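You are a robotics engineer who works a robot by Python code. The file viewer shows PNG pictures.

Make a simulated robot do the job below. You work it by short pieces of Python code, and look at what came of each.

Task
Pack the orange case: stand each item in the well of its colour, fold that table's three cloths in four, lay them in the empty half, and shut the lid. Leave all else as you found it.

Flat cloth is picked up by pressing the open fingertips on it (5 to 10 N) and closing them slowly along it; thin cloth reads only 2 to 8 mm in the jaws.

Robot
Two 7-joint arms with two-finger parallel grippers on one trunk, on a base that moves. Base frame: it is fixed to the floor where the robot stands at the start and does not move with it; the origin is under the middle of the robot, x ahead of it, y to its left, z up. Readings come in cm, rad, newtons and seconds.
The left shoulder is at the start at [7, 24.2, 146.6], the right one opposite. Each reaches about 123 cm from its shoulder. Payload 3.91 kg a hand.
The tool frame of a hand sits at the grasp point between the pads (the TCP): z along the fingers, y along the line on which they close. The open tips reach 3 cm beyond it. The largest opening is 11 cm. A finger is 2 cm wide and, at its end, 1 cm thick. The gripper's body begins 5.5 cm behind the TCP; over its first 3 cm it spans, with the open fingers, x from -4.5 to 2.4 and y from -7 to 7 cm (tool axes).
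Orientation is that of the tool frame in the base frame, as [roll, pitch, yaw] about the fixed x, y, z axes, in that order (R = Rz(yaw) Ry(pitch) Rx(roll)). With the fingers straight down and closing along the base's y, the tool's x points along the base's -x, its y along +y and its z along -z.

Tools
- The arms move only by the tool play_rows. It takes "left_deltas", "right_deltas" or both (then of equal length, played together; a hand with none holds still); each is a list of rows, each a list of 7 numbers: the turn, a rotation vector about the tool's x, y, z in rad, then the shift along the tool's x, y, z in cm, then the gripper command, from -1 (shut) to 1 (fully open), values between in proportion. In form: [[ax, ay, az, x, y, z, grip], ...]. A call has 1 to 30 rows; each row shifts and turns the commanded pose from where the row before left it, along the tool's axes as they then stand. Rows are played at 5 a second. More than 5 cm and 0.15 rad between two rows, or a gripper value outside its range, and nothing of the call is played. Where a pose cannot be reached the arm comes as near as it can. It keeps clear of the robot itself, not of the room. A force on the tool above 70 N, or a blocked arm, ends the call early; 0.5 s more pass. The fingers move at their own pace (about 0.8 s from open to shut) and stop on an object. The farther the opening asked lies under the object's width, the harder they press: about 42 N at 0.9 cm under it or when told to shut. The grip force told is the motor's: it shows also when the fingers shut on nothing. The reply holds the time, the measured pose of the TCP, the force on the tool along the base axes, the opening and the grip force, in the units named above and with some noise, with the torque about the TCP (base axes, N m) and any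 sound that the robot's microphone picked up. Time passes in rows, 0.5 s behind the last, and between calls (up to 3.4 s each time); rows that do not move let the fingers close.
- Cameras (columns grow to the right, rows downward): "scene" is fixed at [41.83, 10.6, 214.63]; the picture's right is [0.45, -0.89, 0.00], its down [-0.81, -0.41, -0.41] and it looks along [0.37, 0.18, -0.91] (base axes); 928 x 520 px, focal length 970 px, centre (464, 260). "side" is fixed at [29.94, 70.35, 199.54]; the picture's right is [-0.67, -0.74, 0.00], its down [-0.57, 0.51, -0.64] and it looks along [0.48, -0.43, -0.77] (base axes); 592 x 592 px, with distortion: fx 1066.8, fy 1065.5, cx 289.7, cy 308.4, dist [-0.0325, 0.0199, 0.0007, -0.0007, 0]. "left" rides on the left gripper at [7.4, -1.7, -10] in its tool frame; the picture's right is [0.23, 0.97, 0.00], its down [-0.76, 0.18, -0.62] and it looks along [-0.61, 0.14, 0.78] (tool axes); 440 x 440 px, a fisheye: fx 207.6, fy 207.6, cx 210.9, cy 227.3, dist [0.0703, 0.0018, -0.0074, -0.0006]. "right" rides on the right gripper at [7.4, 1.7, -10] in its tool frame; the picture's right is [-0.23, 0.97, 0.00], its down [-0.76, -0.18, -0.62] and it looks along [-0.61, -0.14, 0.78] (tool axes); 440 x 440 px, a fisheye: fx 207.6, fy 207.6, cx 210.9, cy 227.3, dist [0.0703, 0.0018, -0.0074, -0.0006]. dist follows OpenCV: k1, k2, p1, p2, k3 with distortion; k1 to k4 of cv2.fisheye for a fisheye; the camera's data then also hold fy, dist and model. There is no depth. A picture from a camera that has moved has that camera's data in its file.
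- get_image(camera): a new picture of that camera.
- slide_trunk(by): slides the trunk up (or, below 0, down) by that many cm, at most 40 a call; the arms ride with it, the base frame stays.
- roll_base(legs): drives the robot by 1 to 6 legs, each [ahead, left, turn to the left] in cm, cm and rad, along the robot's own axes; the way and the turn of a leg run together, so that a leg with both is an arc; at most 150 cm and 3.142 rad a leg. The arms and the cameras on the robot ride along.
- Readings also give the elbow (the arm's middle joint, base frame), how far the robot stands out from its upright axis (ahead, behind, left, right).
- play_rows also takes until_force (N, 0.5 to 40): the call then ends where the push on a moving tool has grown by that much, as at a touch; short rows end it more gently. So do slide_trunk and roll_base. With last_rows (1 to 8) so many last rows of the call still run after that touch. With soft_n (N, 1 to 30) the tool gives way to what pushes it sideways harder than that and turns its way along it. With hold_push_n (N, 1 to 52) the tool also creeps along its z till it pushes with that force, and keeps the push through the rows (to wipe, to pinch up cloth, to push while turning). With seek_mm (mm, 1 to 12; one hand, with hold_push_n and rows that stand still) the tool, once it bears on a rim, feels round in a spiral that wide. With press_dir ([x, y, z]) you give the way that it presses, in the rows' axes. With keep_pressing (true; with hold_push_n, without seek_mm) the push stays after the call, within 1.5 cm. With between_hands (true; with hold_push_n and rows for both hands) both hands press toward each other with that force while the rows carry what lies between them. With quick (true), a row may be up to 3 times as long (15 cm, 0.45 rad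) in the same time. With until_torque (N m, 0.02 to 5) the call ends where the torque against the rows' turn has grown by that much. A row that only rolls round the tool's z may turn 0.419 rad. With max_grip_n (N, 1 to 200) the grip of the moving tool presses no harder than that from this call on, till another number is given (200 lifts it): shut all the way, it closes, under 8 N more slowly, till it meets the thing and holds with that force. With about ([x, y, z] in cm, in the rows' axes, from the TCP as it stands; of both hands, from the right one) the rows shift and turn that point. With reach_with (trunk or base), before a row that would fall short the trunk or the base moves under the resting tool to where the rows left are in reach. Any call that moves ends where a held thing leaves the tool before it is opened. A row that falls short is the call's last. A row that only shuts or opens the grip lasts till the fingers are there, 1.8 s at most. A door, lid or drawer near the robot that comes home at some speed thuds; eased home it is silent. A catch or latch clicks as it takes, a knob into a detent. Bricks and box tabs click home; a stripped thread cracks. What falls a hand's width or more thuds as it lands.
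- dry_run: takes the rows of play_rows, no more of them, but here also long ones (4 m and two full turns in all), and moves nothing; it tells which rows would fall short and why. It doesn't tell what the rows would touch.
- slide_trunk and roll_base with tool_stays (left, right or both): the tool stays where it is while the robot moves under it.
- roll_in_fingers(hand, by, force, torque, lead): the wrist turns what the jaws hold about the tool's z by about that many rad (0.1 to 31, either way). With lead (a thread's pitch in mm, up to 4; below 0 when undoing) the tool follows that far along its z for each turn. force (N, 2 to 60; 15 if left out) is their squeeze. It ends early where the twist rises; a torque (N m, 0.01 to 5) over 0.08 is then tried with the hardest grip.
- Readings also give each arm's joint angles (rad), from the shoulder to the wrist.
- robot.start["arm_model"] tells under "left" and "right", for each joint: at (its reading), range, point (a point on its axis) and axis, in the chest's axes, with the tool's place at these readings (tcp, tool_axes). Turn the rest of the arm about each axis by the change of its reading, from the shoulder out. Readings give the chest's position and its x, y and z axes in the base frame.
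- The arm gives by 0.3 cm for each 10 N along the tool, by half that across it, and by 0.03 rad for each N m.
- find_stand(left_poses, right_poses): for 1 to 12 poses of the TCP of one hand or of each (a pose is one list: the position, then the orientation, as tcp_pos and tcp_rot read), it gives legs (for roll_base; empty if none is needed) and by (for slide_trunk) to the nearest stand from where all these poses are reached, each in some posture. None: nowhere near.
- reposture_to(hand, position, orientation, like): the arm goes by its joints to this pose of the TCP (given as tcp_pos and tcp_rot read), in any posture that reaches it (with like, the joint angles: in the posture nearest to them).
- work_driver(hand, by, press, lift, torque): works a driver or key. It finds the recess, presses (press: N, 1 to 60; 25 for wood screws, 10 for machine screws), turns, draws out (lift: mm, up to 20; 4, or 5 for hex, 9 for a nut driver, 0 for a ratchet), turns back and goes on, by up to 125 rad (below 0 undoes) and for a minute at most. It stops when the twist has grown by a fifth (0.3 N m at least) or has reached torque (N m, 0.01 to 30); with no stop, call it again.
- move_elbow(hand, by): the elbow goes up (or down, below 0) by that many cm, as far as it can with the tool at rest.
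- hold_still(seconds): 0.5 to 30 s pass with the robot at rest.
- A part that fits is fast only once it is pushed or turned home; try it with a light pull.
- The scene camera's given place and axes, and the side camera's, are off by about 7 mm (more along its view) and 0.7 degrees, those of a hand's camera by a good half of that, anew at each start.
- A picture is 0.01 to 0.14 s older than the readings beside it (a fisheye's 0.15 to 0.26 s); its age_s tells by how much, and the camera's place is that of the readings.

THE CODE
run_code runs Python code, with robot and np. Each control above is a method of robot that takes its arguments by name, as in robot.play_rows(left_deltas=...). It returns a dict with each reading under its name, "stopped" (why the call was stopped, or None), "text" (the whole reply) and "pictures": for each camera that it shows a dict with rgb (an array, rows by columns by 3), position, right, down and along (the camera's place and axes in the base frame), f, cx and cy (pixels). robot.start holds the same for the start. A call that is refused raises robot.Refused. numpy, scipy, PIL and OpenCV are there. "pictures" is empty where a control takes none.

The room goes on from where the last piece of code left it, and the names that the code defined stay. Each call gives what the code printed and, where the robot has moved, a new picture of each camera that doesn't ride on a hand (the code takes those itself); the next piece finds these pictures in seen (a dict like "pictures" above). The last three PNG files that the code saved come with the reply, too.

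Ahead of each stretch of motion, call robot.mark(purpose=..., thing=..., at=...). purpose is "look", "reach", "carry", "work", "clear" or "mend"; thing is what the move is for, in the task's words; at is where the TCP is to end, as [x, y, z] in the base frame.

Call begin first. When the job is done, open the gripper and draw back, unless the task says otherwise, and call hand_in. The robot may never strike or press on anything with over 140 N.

Request:
begin()

```text
The code runs in /workdir/runs/start0.
t: 0.0
left_tcp_pos: [67.68, 57.37, 109.14]
left_tcp_rot: [-3.142, -0.002, 3.138]
left_wrist_force: [0.0, 0.0, 0.0]
left_wrist_torque: [0.0, 0.0, 0.0]
left_opening: 10.99
left_gripper_force: 0.0
left_joint angles: [0.429, 1.173, -0.489, 1.81, 1.206, -1.625, 0.403]
left_elbow: [19.4, 73.4, 127.4]
right_tcp_pos: [88.61, -9.18, 105.67]
right_tcp_rot: [-3.14, 0.0, -3.142]
right_wrist_force: [0.0, 0.0, 0.0]
right_wrist_torque: [0.0, 0.0, 0.0]
right_opening: 10.99
right_gripper_force: 0.0
right_joint angles: [0.682, 0.047, -0.346, 1.395, 0.278, -2.014, 0.368]
right_elbow: [43.8, -25.5, 106.8]
trunk travel left (down, up): [-91.1, 2.9]
robot x, y, heading: [0.05, -0.07, -0.001]
stands out: [95.0, 27.0, 83.0, 33.0]
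chest position: [1.29, 0.61, 146.52]
chest axes: [[1.0, 0.0, -0.0088], [0.0, 1.0, -0.0041], [0.0088, 0.0041, 1.0]]
at 0 s; pictures: scene, side
```

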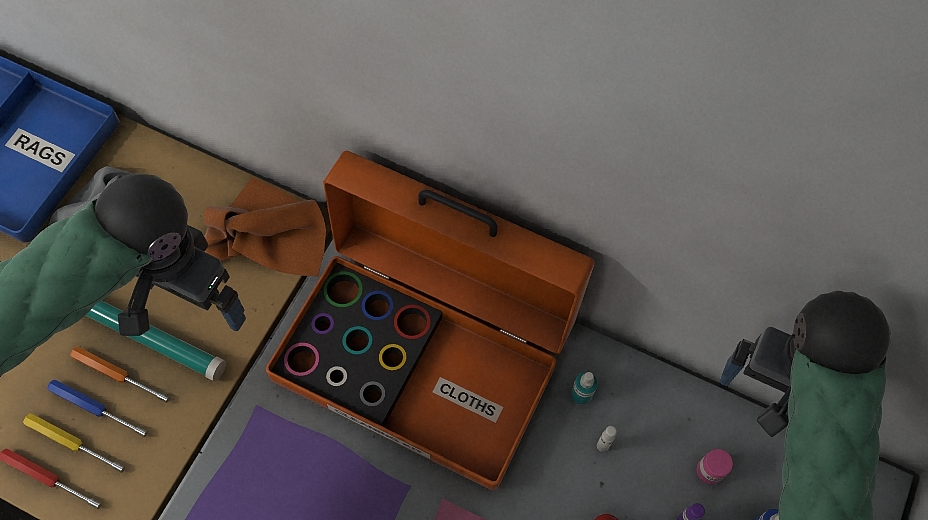

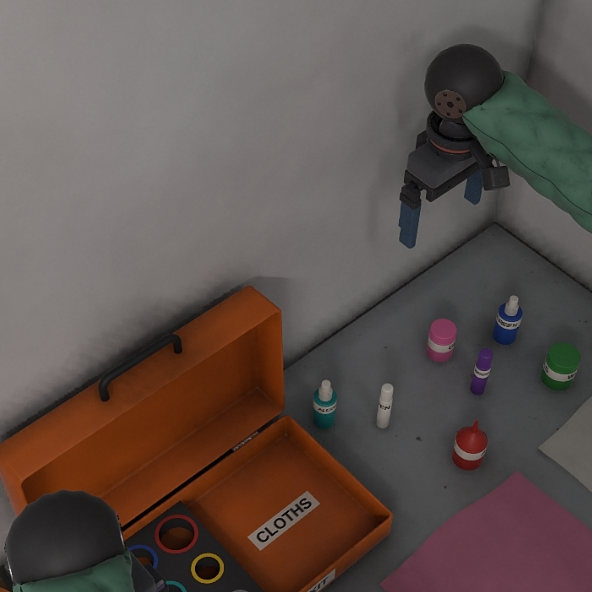

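```python
from PIL import Image
import json
S=robot.start
print({k:v for k,v in S.items() if k not in('pictures','text','arm_model')})
print(S['arm_model'])
for c in ['left','right']:
    r=robot.get_image(camera=c)
    print(r['text'])
    p=r['pictures'][c]
    print({k:v for k,v in p.items() if k!='rgb'})
    Image.fromarray(p['rgb']).resize((880,880),Image.LANCZOS).save(f'{c}0.png')
for c in ['scene','side']:
    p=S['pictures'][c]
    print({k:v for k,v in p.items() if k!='rgb'})
```

```text
{'stopped': None, 't': 0.0, 'left_tcp_pos': [67.68, 57.37, 109.14], 'left_tcp_rot': [-3.142, -0.002, 3.138], 'left_wrist_force': [0.0, 0.0, 0.0], 'left_wrist_torque': [0.0, 0.0, 0.0], 'left_opening': 10.99, 'left_gripper_force': 0.0, 'left_joint angles': [0.429, 1.173, -0.489, 1.81, 1.206, -1.625, 0.403], 'left_elbow': [19.4, 73.4, 127.4], 'right_tcp_pos': [88.61, -9.18, 105.67], 'right_tcp_rot': [-3.14, 0.0, -3.142], 'right_wrist_force': [0.0, 0.0, 0.0], 'right_wrist_torque': [0.0, 0.0, 0.0], 'right_opening': 10.99, 'right_gripper_force': 0.0, 'right_joint angles': [0.682, 0.047, -0.346, 1.395, 0.278, -2.014, 0.368], 'right_elbow': [43.8, -25.5, 106.8], 'trunk travel left (down, up)': [-91.1, 2.9], 'robot x, y, heading': [0.05, -0.07, -0.001], 'stands out': [95.0, 27.0, 83.0, 33.0], 'chest position': [1.29, 0.61, 146.52], 'chest axes': [[1.0, 0.0, -0.0088], [0.0, 1.0, -0.0041], [0.0088, 0.0041, 1.0]]}
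{'left': {'at': [0.42883, 1.17234, -0.48817, 1.81043, 1.20655, -1.62438, 0.40387], 'range': [[-1.15192, 2.96706], [-0.40143, 2.56563], [-2.56563, 2.56563], [0.03491, 2.51327], [-2.86234, 2.86234], [-2.00713, 2.00713], [-3.00197, 3.00197]], 'point': [[5.71, 14.98, 0.19], [5.71, 23.64, 0.23], [8.38, 38.62, -5.42], [18.25, 72.89, -18.65], [34.34, 69.73, -18.88], [65.44, 56.3, -16.67], [65.53, 56.35, -22.17]], 'axis': [[0.0, -1.0, -0.0041], [0.9058, -0.0017, 0.4237], [-0.1644, -0.9231, 0.3477], [-0.0799, -0.3389, -0.9374], [-0.916, 0.3958, -0.065], [-0.3957, -0.9183, -0.0143], [-0.0161, -0.0086, 0.9998]], 'slides': [False, False, False, False, False, False, False], 'tcp': [65.75, 56.46, -35.67], 'tool_axes': [[-0.9999, 0.0031, -0.0161], [0.003, 1.0, 0.0087], [0.0161, 0.0086, -0.9998]]}, 'right': {'at': [0.68277, 0.04625, -0.34523, 1.39539, 0.27803, -2.01463, 0.36914], 'range': [[-1.15192, 2.96706], [-0.40143, 2.56563], [-2.56563, 2.56563], [0.03491, 2.51327], [-2.86234, 2.86234], [-2.00713, 2.00713], [-3.00197, 3.00197]], 'point': [[5.71, -16.19, 0.06], [5.71, -24.86, 0.02], [16.05, -25.56, -12.46], [42.89, -25.94, -39.41], [58.08, -21.15, -35.48], [86.41, -10.19, -20.33], [86.51, -10.15, -25.83]], 'axis': [[0.0, -1.0, -0.0041], [-0.7702, 0.0026, -0.6377], [0.6371, -0.0431, -0.7696], [0.2329, -0.941, 0.2455], [0.8347, 0.323, 0.4461], [0.361, -0.9326, -0.0002], [0.0172, 0.0068, -0.9998]], 'slides': [False, False, False, False, False, False, False], 'tcp': [86.74, -10.06, -39.33], 'tool_axes': [[-0.9999, -0.0002, -0.0172], [-0.0003, 1.0, 0.0068], [0.0172, 0.0068, -0.9998]]}}
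taken
{'position': array([ 60.41,  55.69, 119.23]), 'right': array([-2.236e-01,  9.746e-01, -6.000e-04]), 'down': array([0.763 , 0.1754, 0.6221]), 'along': array([ 0.6064,  0.1386, -0.783 ]), 'f': 207.6, 'cx': 210.9, 'cy': 227.3, 'fy': 207.6, 'dist': array([ 0.0703,  0.0018, -0.0074, -0.0006]), 'model': 'fisheye', 'age_s': 0.193}
taken
{'position': array([ 81.26,  -7.39, 115.73]), 'right': array([ 0.2276,  0.9737, -0.0028]), 'down': array([ 0.7615, -0.1762,  0.6238]), 'along': array([ 0.6069, -0.1441, -0.7817]), 'f': 207.6, 'cx': 210.9, 'cy': 227.3, 'fy': 207.6, 'dist': array([ 0.0703,  0.0018, -0.0074, -0.0006]), 'model': 'fisheye', 'age_s': 0.176}
{'position': array([ 41.83,  10.6 , 214.63]), 'right': array([ 0.4472, -0.8944,  0.    ]), 'down': array([-0.8148, -0.4074, -0.4126]), 'along': array([ 0.369 ,  0.1845, -0.9109]), 'f': 970.3, 'cx': 464.0, 'cy': 260.0, 'age_s': 0.128}
{'position': array([ 29.94,  70.35, 199.54]), 'right': array([-0.6681, -0.7441,  0.    ]), 'down': array([-0.5706,  0.5123, -0.6419]), 'along': array([ 0.4776, -0.4288, -0.7668]), 'f': 1066.8, 'cx': 289.7, 'cy': 308.4, 'fy': 1065.5, 'dist': array([-0.0325,  0.0199,  0.0007, -0.0007,  0.    ]), 'model': 'radial', 'age_s': 0.129}
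at 0 s; pictures: left0.png, right0.png
```

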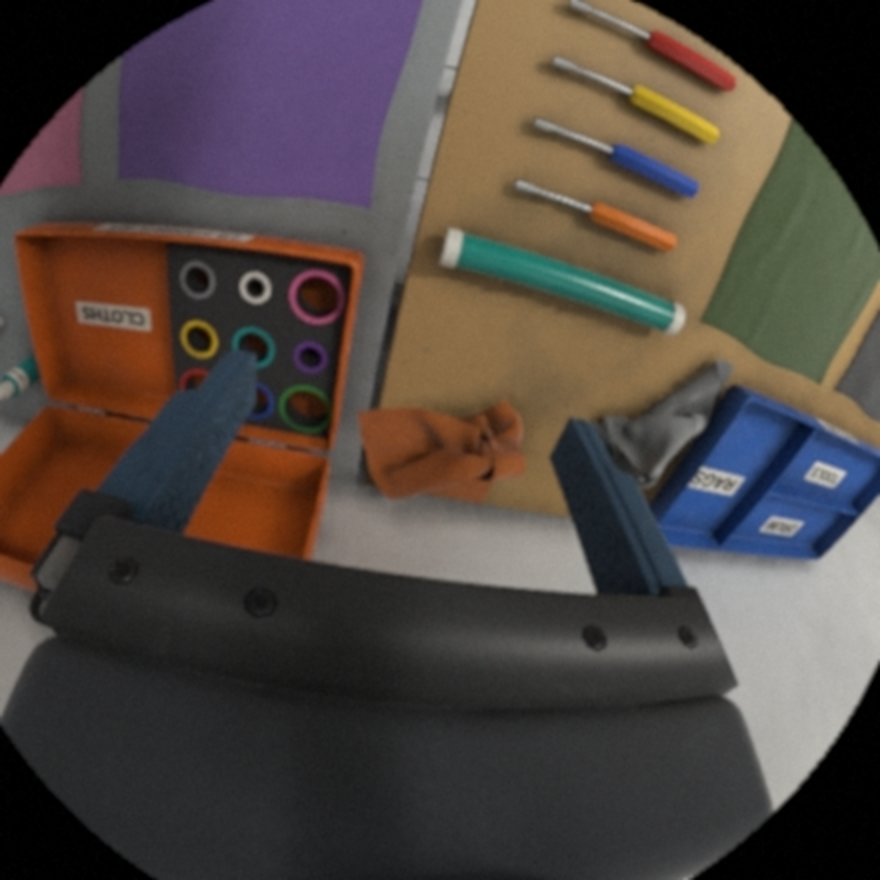

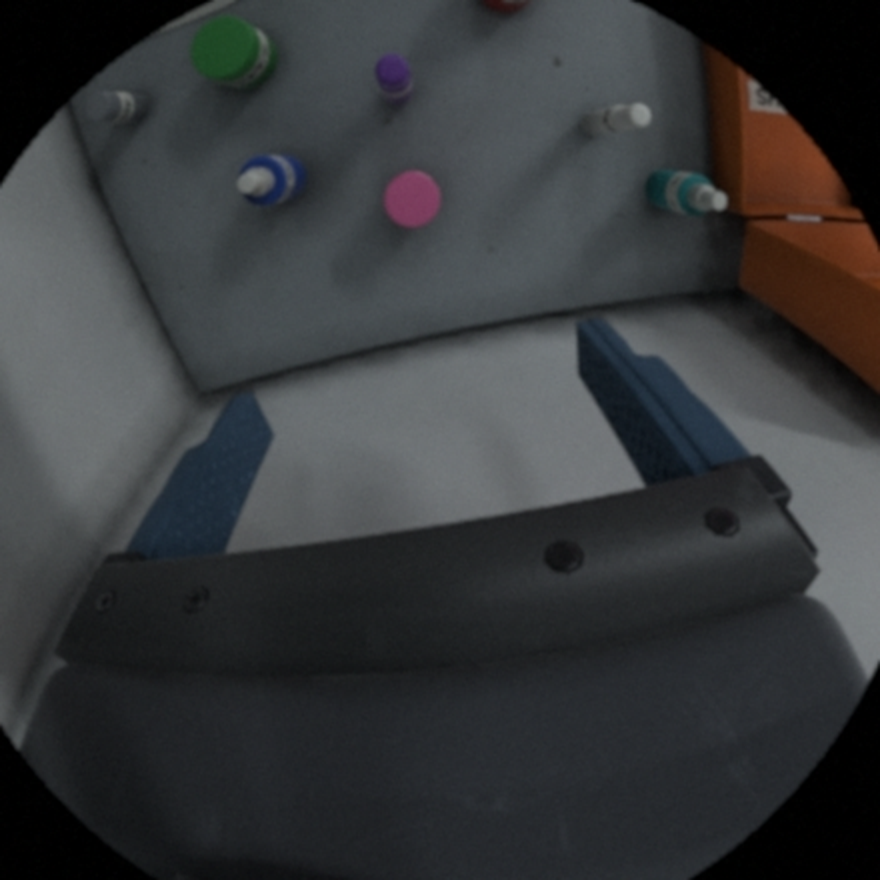

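```python
import cv2, numpy as np
from scipy.spatial.transform import Rotation as Rot
np.set_printoptions(precision=2,suppress=True,linewidth=150)
def camR(p): 
    M=np.array([p['right'],p['down'],p['along']],float)
    U,_,Vt=np.linalg.svd(M); return U@Vt
def proj(p,P):
    P=np.atleast_2d(np.array(P,float)); Q=(P-p['position'])@camR(p).T
    m=p.get('model'); fx=p['f']; fy=p.get('fy',fx)
    if m=='fisheye':
        r=np.hypot(Q[:,0],Q[:,1]); th=np.arctan2(r,Q[:,2]); k=p['dist']
        td=th*(1+k[0]*th**2+k[1]*th**4+k[2]*th**6+k[3]*th**8)
        s=td/np.maximum(r,1e-9); s=np.where(th>1.45,1e3,s); x=Q[:,0]*s;y=Q[:,1]*s
    else:
        x=Q[:,0]/Q[:,2];y=Q[:,1]/Q[:,2]
        if m=='radial':
            k1,k2,p1,p2,k3=p['dist'];r2=x*x+y*y;d=1+k1*r2+k2*r2*r2+k3*r2**3
            x,y=x*d+2*p1*x*y+p2*(r2+2*x*x),y*d+p1*(r2+2*y*y)+2*p2*x*y
    return np.c_[fx*x+p['cx'],fy*y+p['cy']]
def ray(p,uv):
    fx=p['f']; fy=p.get('fy',fx); x=(uv[0]-p['cx'])/fx;y=(uv[1]-p['cy'])/fy; m=p.get('model')
    if m=='fisheye':
        td=np.hypot(x,y);th=td;k=p['dist']
        for _ in range(30): th=td/(1+k[0]*th**2+k[1]*th**4+k[2]*th**6+k[3]*th**8)
        d=np.array([np.sin(th)*x/max(td,1e-9),np.sin(th)*y/max(td,1e-9),np.cos(th)])
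    else:
        if m=='radial':
            K=np.array([[fx,0,p['cx']],[0,fy,p['cy']],[0,0,1]])
            x,y=cv2.undistortPoints(np.array([[uv]],float),K,np.array(p['dist']))[0,0]
        d=np.array([x,y,1.]);d/=np.linalg.norm(d)
    return camR(p).T@d
def onz(p,uv,z):
    d=ray(p,uv);o=np.array(p['position']);return o+d*(z-o[2])/d[2]
def tri(*obs):
    A=np.zeros((3,3));b=np.zeros(3)
    for p,uv in obs:
        d=ray(p,uv);M=np.eye(3)-np.outer(d,d);A+=M;b+=M@p['position']
    X=np.linalg.solve(A,b)
    return X,[round(float(np.linalg.norm(np.cross(X-p['position'],ray(p,uv)))),2) for p,uv in obs]
def crop(p,box,s,name,gain=1.0,grid=20):
    x0,y0,x1,y1=box
    im=p['rgb'] if isinstance(p,dict) else p
    a=cv2.resize(im[y0:y1,x0:x1],None,fx=s,fy=s,interpolation=cv2.INTER_CUBIC)
    a=np.clip(a.astype(float)*gain,0,255).astype(np.uint8).copy()
    if grid:
        for x in range((x0//grid+1)*grid,x1,grid):
            X=int((x-x0+.5)*s);cv2.line(a,(X,0),(X,8),(255,255,0),1);cv2.putText(a,str(x),(X-12,20),0,.38,(255,255,0),1)
        for y in range((y0//grid+1)*grid,y1,grid):
            Y=int((y-y0+.5)*s);cv2.line(a,(0,Y),(8,Y),(255,255,0),1);cv2.putText(a,str(y),(10,Y+4),0,.38,(255,255,0),1)
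    if name: Image.fromarray(a).save(name)
    return a
def ortho(p,z,xr,yr,s,name=None,gain=1.0,grid=5,marks=None):
    # picture: up = +x, left = +y
    H=int((xr[1]-xr[0])*s);W=int((yr[1]-yr[0])*s)
    xs=xr[1]-(np.arange(H)+.5)/s; ys=yr[1]-(np.arange(W)+.5)/s
    X,Y=np.meshgrid(xs,ys,indexing='ij')
    uv=proj(p,np.c_[X.ravel(),Y.ravel(),np.full(X.size,z)]).astype(np.float32)
    a=cv2.remap(p['rgb'],uv[:,0].reshape(H,W),uv[:,1].reshape(H,W),cv2.INTER_CUBIC)
    a=np.clip(a.astype(float)*gain,0,255).astype(np.uint8).copy()
    if grid:
        b=a.copy()
        for x in np.arange(np.ceil(xr[0]/grid)*grid,xr[1],grid):
            r=int((xr[1]-x)*s);cv2.line(b,(0,r),(W,r),(255,255,255),1)
        for y in np.arange(np.ceil(yr[0]/grid)*grid,yr[1],grid):
            c=int((yr[1]-y)*s);cv2.line(b,(c,0),(c,H),(255,255,255),1)
        a=cv2.addWeighted(a,.8,b,.2,0)
        for x in np.arange(np.ceil(xr[0]/grid)*grid,xr[1],grid):
            r=int((xr[1]-x)*s);cv2.putText(a,'%g'%x,(2,r-2),0,.4,(255,255,0),1)
        for y in np.arange(np.ceil(yr[0]/grid)*grid,yr[1],grid):
            c=int((yr[1]-y)*s);cv2.putText(a,'%g'%y,(c+2,12),0,.4,(255,255,0),1)
    for m in (marks or []):
        c=(int((yr[1]-m[1])*s),int((xr[1]-m[0])*s));cv2.drawMarker(a,c,(0,255,0),cv2.MARKER_CROSS,10,1)
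    if name: Image.fromarray(a).save(name)
    return a
def pic(c): return robot.get_image(camera=c)['pictures'][c]
def avgpic(c,n=4):
    ps=[pic(c) for _ in range(n)]
    p=dict(ps[-1]);p['rgb']=np.mean([q['rgb'].astype(float) for q in ps],0).round().astype(np.uint8);return p
sc0=avgpic('scene');sd0=avgpic('side');L0=avgpic('left');R0=avgpic('right')
crop(sc0,(240,130,640,520),2.6,'a.png',1.5)
crop(sd0,(260,200,592,592),2.8,'b.png',1.4)
crop(sc0,(540,340,928,520),3,'c.png',1.5)
```

```text
at 0 s; pictures: a.png, b.png, c.png
```

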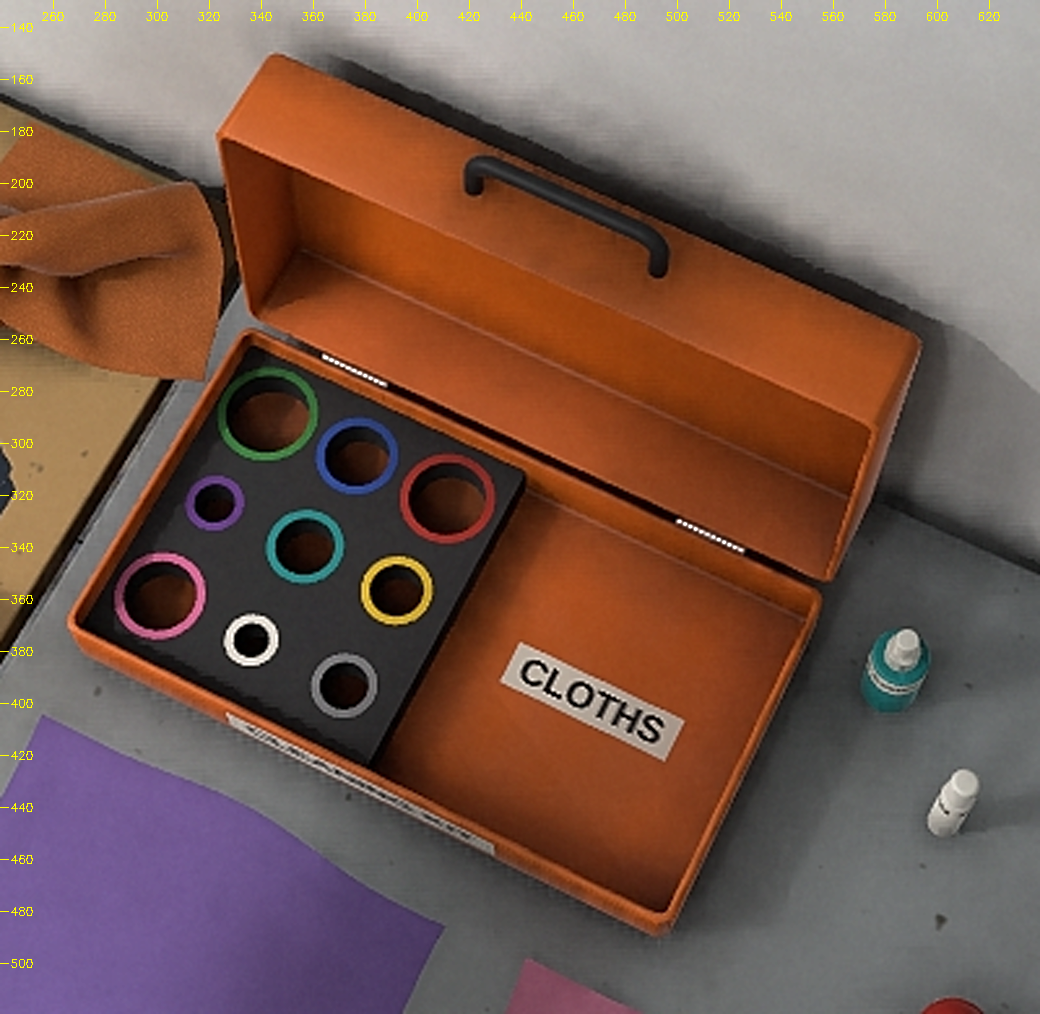

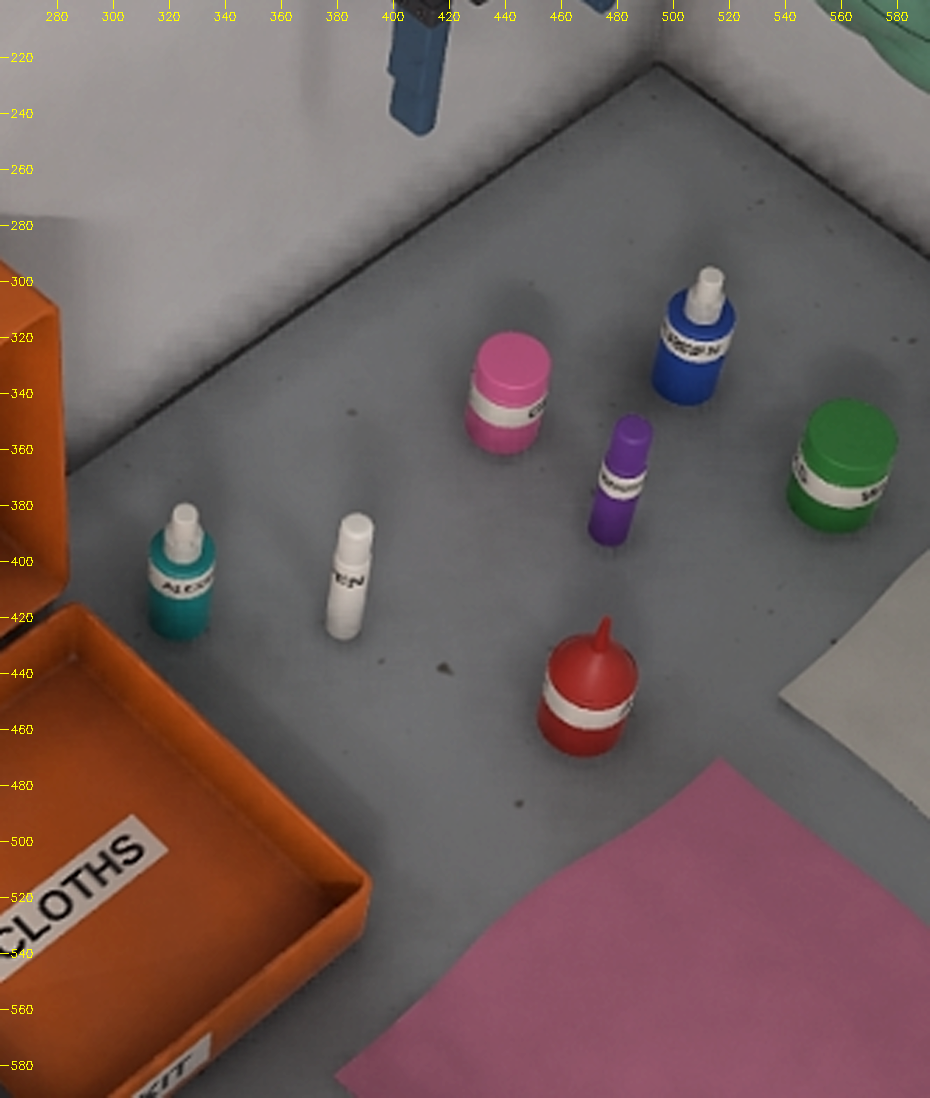

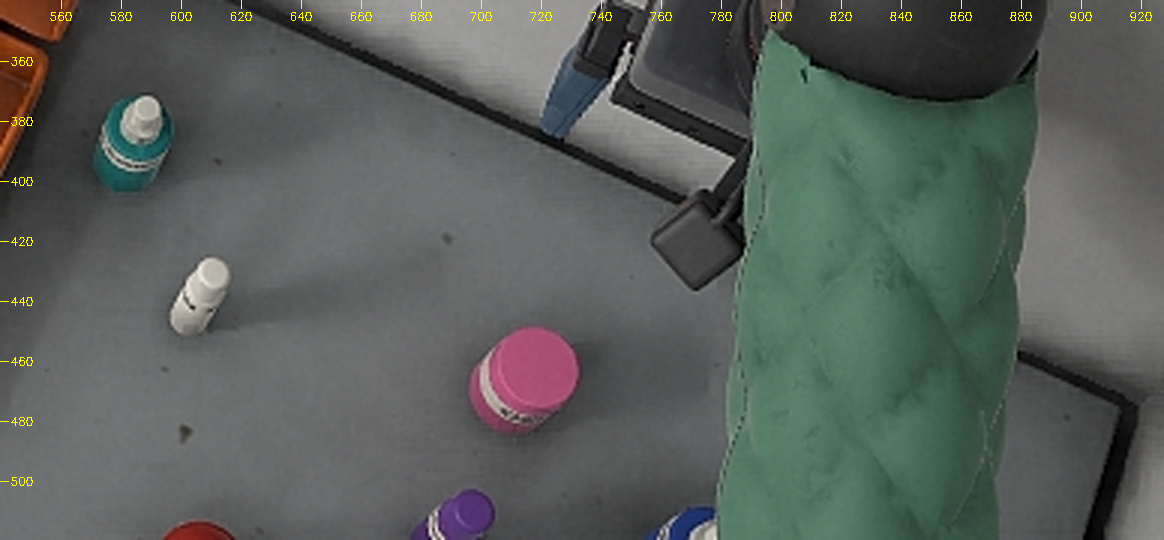

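```python
print('spot',tri((sc0,(601,483.5)),(sd0,(418,437.7)),(R0,(278.3,30))))
print('spot2',tri((sc0,(688.3,418.7)),(sd0,(385,346.5)),(R0,(246,124))))
print('pink top',tri((sc0,(717.5,462.5)),(sd0,(442.3,329.5)),(R0,(206,99))))
print('white top',tri((sc0,(610,430.3)),(sd0,(386.5,387.2)),(R0,(319,57.5))))
print('teal top',tri((sc0,(588.3,375.5)),(sd0,(325,382.5)),(R0,(358,100))))
print('yellow ring',tri((sc0,(392,356.5)),(sd0,(207,568)),(L0,(99,169))))
print('pink cloth corner',tri((sc0,(442,498.5)),(sd0,(379,583)),(L0,(40,92))))
crop(R0,(0,0,440,220),3,'a.png',1.6)
crop(L0,(0,0,240,320),4,'b.png',1.4)
crop(sd0,(0,270,400,592),3,'c.png',1.5)
```

```text
spot (array([75.24,  5.35, 79.49]), [0.72, 1.26, 1.04])
spot2 (array([89.57, -2.41, 78.8 ]), [0.9, 1.02, 0.83])
pink top (array([83.76, -7.66, 84.04]), [0.85, 1.07, 1.11])
white top (array([80.32,  7.37, 87.47]), [0.69, 1.09, 0.77])
teal top (array([86.1 , 13.02, 87.58]), [0.78, 1.08, 0.58])
yellow ring (array([77.01, 39.44, 86.49]), [0.97, 1.05, 0.44])
pink cloth corner (array([63.78, 24.65, 82.72]), [1.33, 0.88, 0.84])
at 0 s; pictures: a.png, b.png, c.png
```

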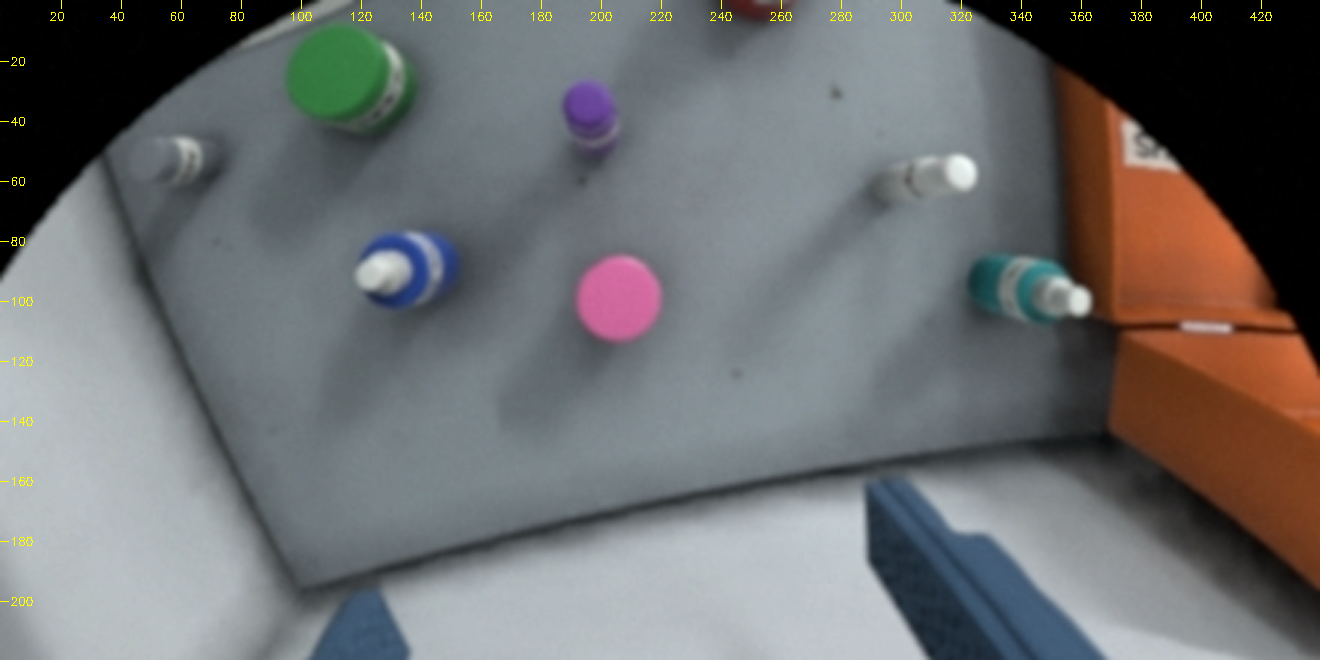

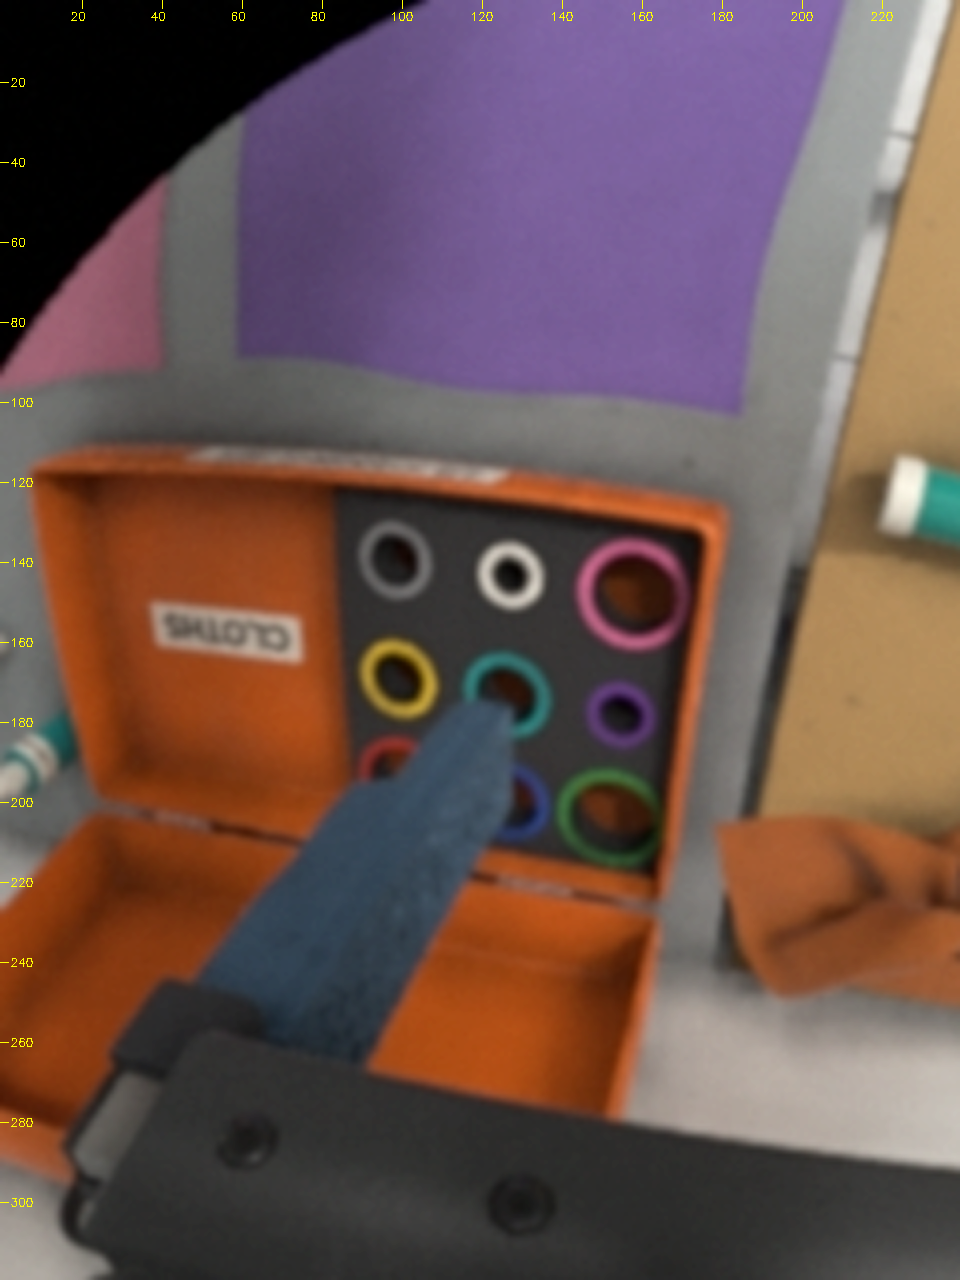

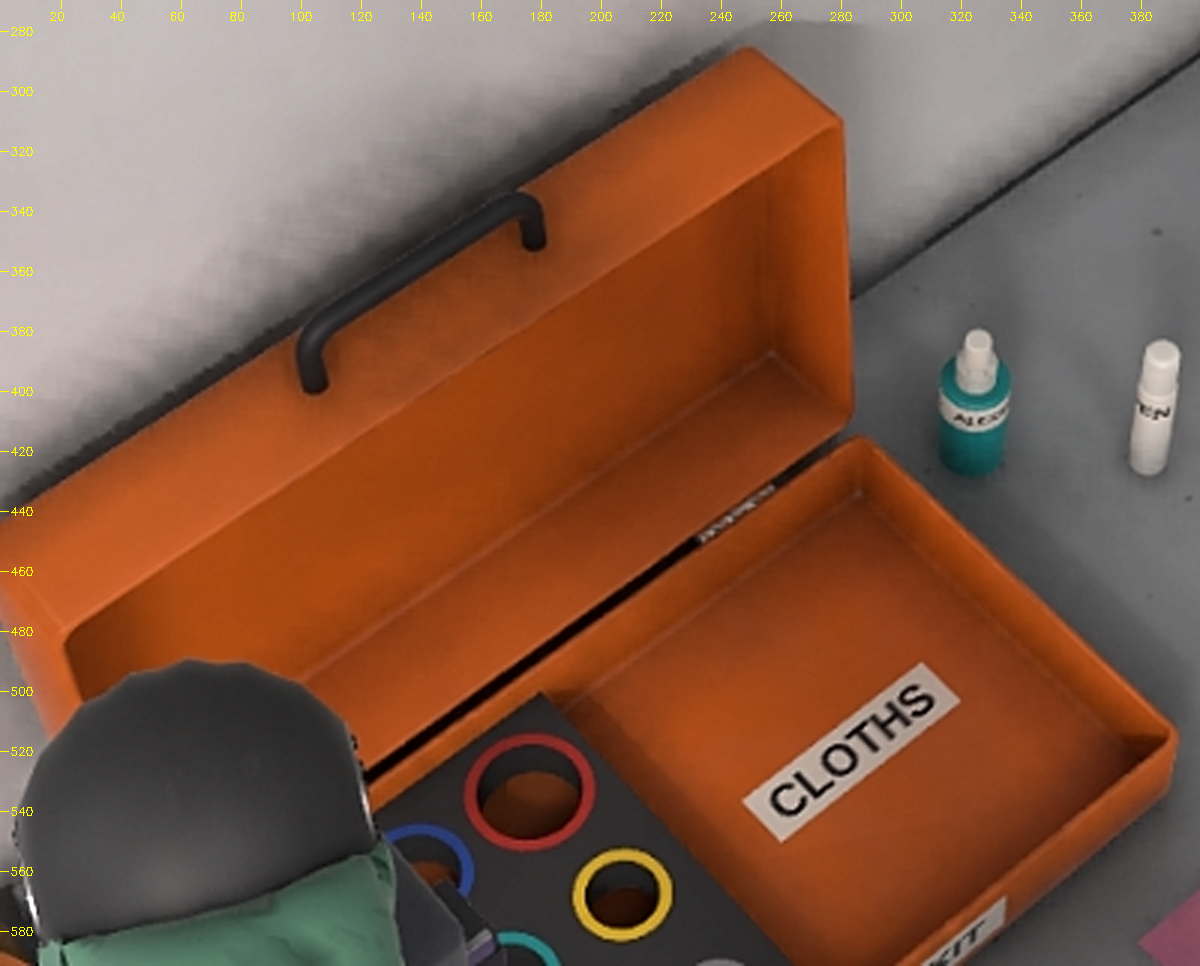

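```python
from scipy.optimize import least_squares
def A_(X,Y): return (240+X/2.6-.5,130+Y/2.6-.5)
def B_(X,Y): return (260+X/2.8-.5,200+Y/2.8-.5)
def C_(X,Y): return (540+X/3-.5,340+Y/3-.5)
def R_(X,Y): return (X/3-.5,Y/3-.5)
def L_(X,Y): return (X/4-.5,Y/4-.5)
def D_(X,Y): return (X/3-.5,270+Y/3-.5)
views={'sc0':('scene',sc0),'sd0':('side',sd0),'L0':('left',L0),'R0':('right',R0)}
OBS={ # name: (zgroup, {view:uv})
'spot1':('T',{'sc0':C_(185,432),'sd0':B_(445,668),'R0':R_(836,92)}),
'spot2':('T',{'sc0':C_(447,238),'sd0':B_(352,412),'R0':R_(737,373)}),
'spot3':('T',{'sc0':C_(165,369),'sd0':B_(381,661)}),
'spot4':('T',{'sc0':A_(98,692),'L0':L_(689,462)}),
'pinkcl':('T',{'sc0':A_(527,959),'sd0':B_(334,1076),'L0':L_(163,370)}),
'purcl1':('T',{'sc0':A_(445,927),'L0':L_(238,357)}),
'purcl2':('T',{'sc0':A_(42,715),'L0':L_(742,417)}),
'pinktop':(None,{'sc0':C_(534,369),'sd0':B_(513,364),'R0':R_(619,298)}),
'whitetop':(None,{'sc0':C_(212,272),'sd0':B_(357,525),'R0':R_(960,172)}),
'tealtop':(None,{'sc0':C_(146,108),'sd0':B_(185,513),'R0':R_(1078,302)}),
'purtop':(None,{'sc0':C_(474,509),'sd0':B_(633,428),'R0':R_(589,102)}),
'bluetop':(None,{'sd0':B_(711,277),'R0':R_(369,276)}),
'greentop':(None,{'sd0':B_(850,432),'R0':R_(335,72)}),
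'w_green':('F',{'sc0':A_(268,414),'L0':L_(612,818)}),
'w_red':('F',{'sc0':A_(447.5,498),'sd0':D_(529,792)[:1]+(270+(792)/3-.5,)}),
'w_purple':('F',{'sc0':A_(215,503),'L0':L_(620,715)}),
'w_teal':('F',{'sc0':A_(305,546),'L0':L_(508,695)}),
'w_yellow':('F',{'sc0':A_(397,590),'sd0':D_(622,894),'L0':L_(399,679)}),
'w_pink':('F',{'sc0':A_(161,596),'L0':L_(633,593)}),
'w_white':('F',{'sc0':A_(251,640),'L0':L_(511,575)}),
'w_grey':('F',{'sc0':A_(344,685),'L0':L_(395,560)}),
'hingeR':('H',{'sc0':A_(711,535),'sd0':D_(736,514),'R0':R_(1206,327),'L0':L_(182,821)}),
'hingeL':('H',{'sc0':A_(355,370),'L0':L_(535,886)}),
'lab1':('B',{'sc0':A_(519,642),'sd0':D_(742,801),'L0':L_(302,662)}),
'lab2':('B',{'sc0':A_(685,716),'sd0':D_(922,662),'L0':L_(156,647)}),
'lab3':('B',{'sc0':A_(667,761),'sd0':D_(960,700),'L0':L_(150,602)}),
'lab4':('B',{'sc0':A_(500,683),'sd0':D_(781,842),'L0':L_(302,618)}),
'hfootL':(None,{'sc0':A_(473,187),'sd0':D_(315,385)}),
'hfootR':(None,{'sc0':A_(658,269),'sd0':D_(534,242)}),
'lidTR':(None,{'sc0':A_(875,425),'sd0':D_(840,120)}),
'lidTL':(None,{'sc0':A_(221,136),'sd0':D_(62,640)}),
'lidBackR':(None,{'sc0':A_(920,338),'sd0':D_(750,47)}),
'caseFR':(None,{'sc0':A_(665,917),'sd0':D_(1174,733),'L0':L_(33,470)}),
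'caseFL':(None,{'sc0':A_(72,622),'L0':L_(720,512)}),
'caseBR':(None,{'sc0':A_(820,595),'sd0':D_(862,438)}),
}
CAL={c:np.zeros(6) for c in['scene','side','left','right']}
def fix(p,c,cal=None):
    e=(CAL if cal is None else cal)[c]; R=camR(p); q=dict(p)
    q['position']=np.array(p['position'])+R.T@e[:3]
    R2=Rot.from_rotvec(e[3:]).as_matrix()@R
    q['right'],q['down'],q['along']=R2; return q
def bundle(OBS,views,verbose=True,extra=None):
    names=list(OBS); groups=sorted({g for g,_ in OBS.values() if g})
    X0=np.array([tri(*[(fix(views[v][1],views[v][0]),uv) for v,uv in OBS[n][1].items()])[0] for n in names])
    g0=[np.mean([X0[i,2] for i,n in enumerate(names) if OBS[n][0]==g]) for g in groups]
    cams=list(CAL)
    def unpack(x):
        return {c:x[6*i:6*i+6] for i,c in enumerate(cams)},x[24:24+len(groups)],x[24+len(groups):].reshape(-1,3)
    byview={v:[(i,OBS[n][1][v]) for i,n in enumerate(names) if v in OBS[n][1]] for v in views}
    def res(x,rep=False):
        cal,gz,X=unpack(x); r=[]
        for c in cams:
            s=(.7,.012) if c in('scene','side') else (.3,.006)
            r+=list(cal[c][:3]/s[0])+list(cal[c][3:]/s[1])
        for v,l in byview.items():
            if not l: continue
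            q=fix(views[v][1],views[v][0],cal); e=proj(q,X[[i for i,_ in l]])-np.array([u for _,u in l])
            if rep: print(v,'rms',np.sqrt((e**2).mean()).round(2),[(names[i],e[k].round(1).tolist()) for k,(i,_) in enumerate(l) if np.abs(e[k]).max()>1.0])
            r+=list(e.ravel()/.5)
        for i,n in enumerate(names):
            if OBS[n][0]: r.append((X[i,2]-gz[groups.index(OBS[n][0])])/.08)
        if extra: r+=extra(cal,dict(zip(groups,gz)),dict(zip(names,X)))
        return np.array(r)
    s=least_squares(res,np.r_[np.concatenate([CAL[c] for c in cams]),g0,X0.ravel()],loss='soft_l1',f_scale=2)
    cal,gz,X=unpack(s.x)
    if verbose: res(s.x,True)
    return cal,dict(zip(groups,gz)),dict(zip(names,X))
cal,GZ,PT=bundle(OBS,views)
for c in cal: print(c,cal[c][:3],np.degrees(cal[c][3:]))
print(GZ)
for n in PT: print(n,PT[n])
CAL=cal
zt=GZ['T']
ims=[ortho(fix(p,c),zt,(35,105),(-40,70),6,gain=1.4) for c,p in views.values()]
Image.fromarray(np.vstack([np.hstack(ims[:2]),np.hstack(ims[2:])])).save('a.png')
```

```text
sc0 rms 0.27 [('lab2', [-0.0, 1.0]), ('caseFL', [-0.3, 1.1])]
sd0 rms 0.21 []
L0 rms 0.67 [('caseFL', [-0.1, 3.9])]
R0 rms 0.13 []
scene [0.36 0.62 0.46] [-0.3  -0.76 -0.34]
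side [ 0.15 -0.37 -0.3 ] [-0.09 -0.64  0.63]
left [ 0.09 -0.11 -0.13] [-0.43 -0.09 -0.42]
right [0.12 0.16 0.12] [ 0.15 -0.04 -0.06]
{'B': np.float64(81.21959982299094), 'F': np.float64(83.6023596328701), 'H': np.float64(85.34708482053713), 'T': np.float64(80.775113683143)}
spot1 [75.22  4.15 80.79]
spot2 [89.03 -3.43 80.8 ]
spot3 [77.52  6.11 80.77]
spot4 [66.54 50.25 80.76]
pinkcl [63.94 22.8  80.78]
purcl1 [63.5  27.42 80.75]
purcl2 [64.11 52.27 80.78]
pinktop [83.41 -8.5  85.78]
whitetop [80.14  6.12 89.03]
tealtop [85.79 11.63 89.09]
purtop [75.52 -7.68 89.08]
bluetop [ 79.34 -17.94  88.79]
greentop [ 69.63 -17.56  86.04]
w_green [84.08 49.02 83.6 ]
w_red [84.05 37.72 83.59]
w_purple [78.15 49.05 83.62]
w_teal [78.11 43.43 83.59]
w_yellow [78.1  37.73 83.6 ]
w_pink [72.15 49.05 83.6 ]
w_white [72.13 43.45 83.61]
w_grey [72.11 37.77 83.61]
hingeR [87.82 23.56 85.35]
hingeL [87.98 45.44 85.34]
lab1 [79.04 30.78 81.25]
lab2 [79.1  20.81 81.25]
lab3 [76.57 20.75 81.2 ]
lab4 [76.57 30.77 81.18]
hfootL [ 92.04  39.46 105.1 ]
hfootR [ 92.03  29.47 105.04]
lidTR [ 89.09  16.85 104.98]
lidTL [ 89.26  52.03 104.72]
lidBackR [ 94.5   16.75 104.48]
caseFR [68.18 17.01 85.1 ]
caseFL [68.5  52.42 84.03]
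caseBR [87.38 16.85 85.05]
at 0 s; pictures: a.png
```

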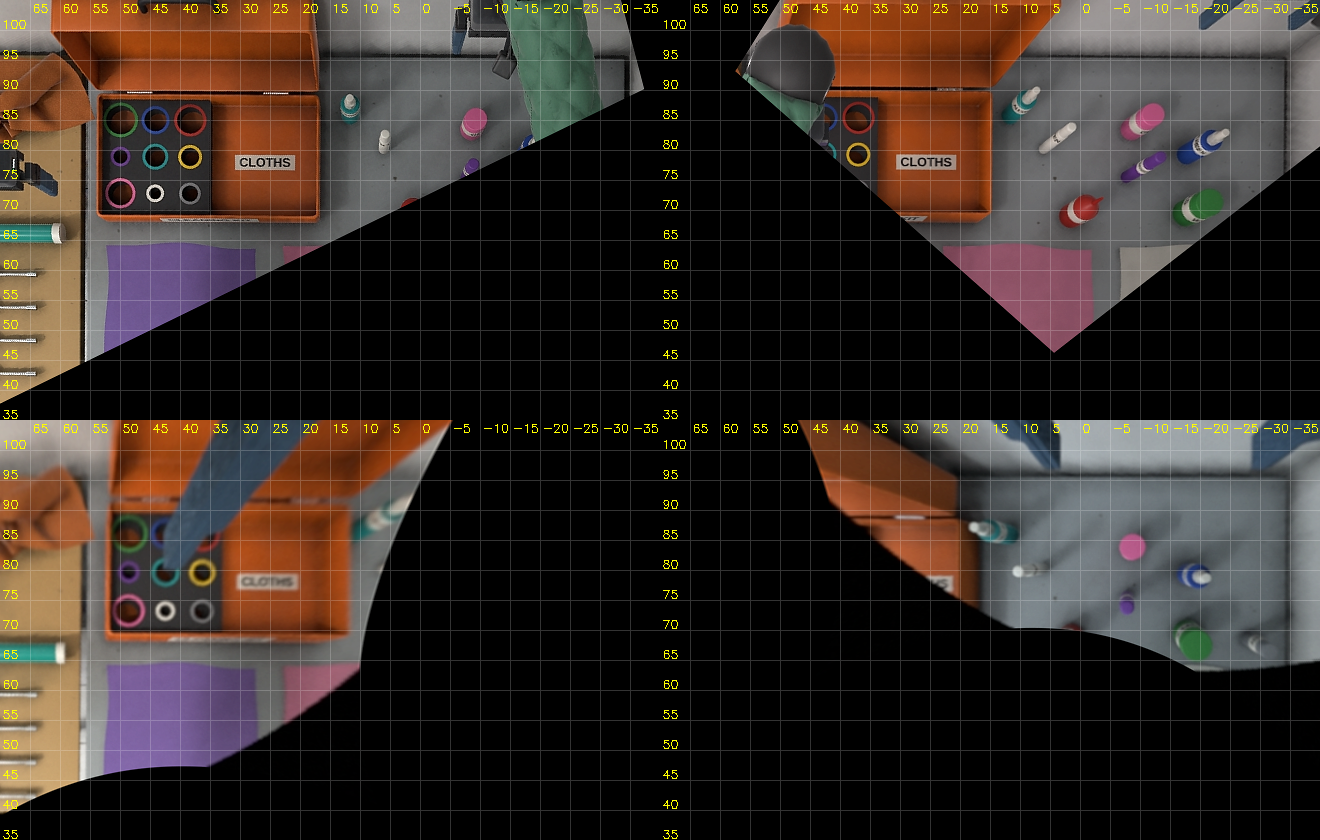

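```python
ZT=GZ['T']
scf=fix(sc0,'scene');sdf=fix(sd0,'side')
ortho(scf,83.6,(66,90),(32,56),40,'a.png',1.6,grid=1)
def ori(yaw=0,tilt=0,side=0):
    # yaw about base z; tilt>0: fingers point ahead (wrist nearer the robot); side>0: fingers point to the hand's left
    return (Rot.from_euler('z',np.radians(yaw))*Rot.from_euler('x',np.radians(side))*Rot.from_euler('y',-np.radians(tilt))).as_matrix()@np.diag([-1.,1,-1])
def rpy(R): return Rot.from_matrix(R).as_euler('xyz').tolist()
print(ori(0,20)[:,2],ori(0,0,20)[:,2])
for yaw in (0,20):
    poses=[list(p)+rpy(ori(yaw,20)) for p in [(84,49,88),(84,49,97),(72,49,88),(68,-25,88),(86,12,88),(79,-18,88)]]
    r=robot.find_stand(right_poses=poses);print(r['text'])
# silhouettes of the items in the side camera
def drawcyl(a,p,box,s,c,r,z0,z1,col=(0,255,0)):
    t=np.linspace(0,2*np.pi,60)
    for z in (z0,z1):
        uv=proj(p,np.c_[c[0]+r*np.cos(t),c[1]+r*np.sin(t),np.full(60,z)])
        cv2.polylines(a,[np.round((uv-box[:2]+.5)*s*16-8).astype(np.int32)],True,col,1,cv2.LINE_AA,4)
box=np.array((300,280,592,480));a=crop(sdf,box,4.5,None,1.5)
for n,r in [('pinktop',2.0),('greentop',2.2),('whitetop',.85),('purtop',.9),('tealtop',1.55),('bluetop',1.65)]:
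    drawcyl(a,sdf,box,4.5,PT[n],r,ZT,PT[n][2] if r<1 or r>1.9 else ZT+5.5)
Image.fromarray(a).save('b.png')
```

```text
[ 0.34  0.   -0.94] [ 0.    0.34 -0.94]
legs: [[15.0, 15.0, 0.0]]
by: -20.0
legs: [[15.0, 22.5, 0.0]]
by: 0.0
at 0 s; pictures: scene, side, a.png, b.png
```

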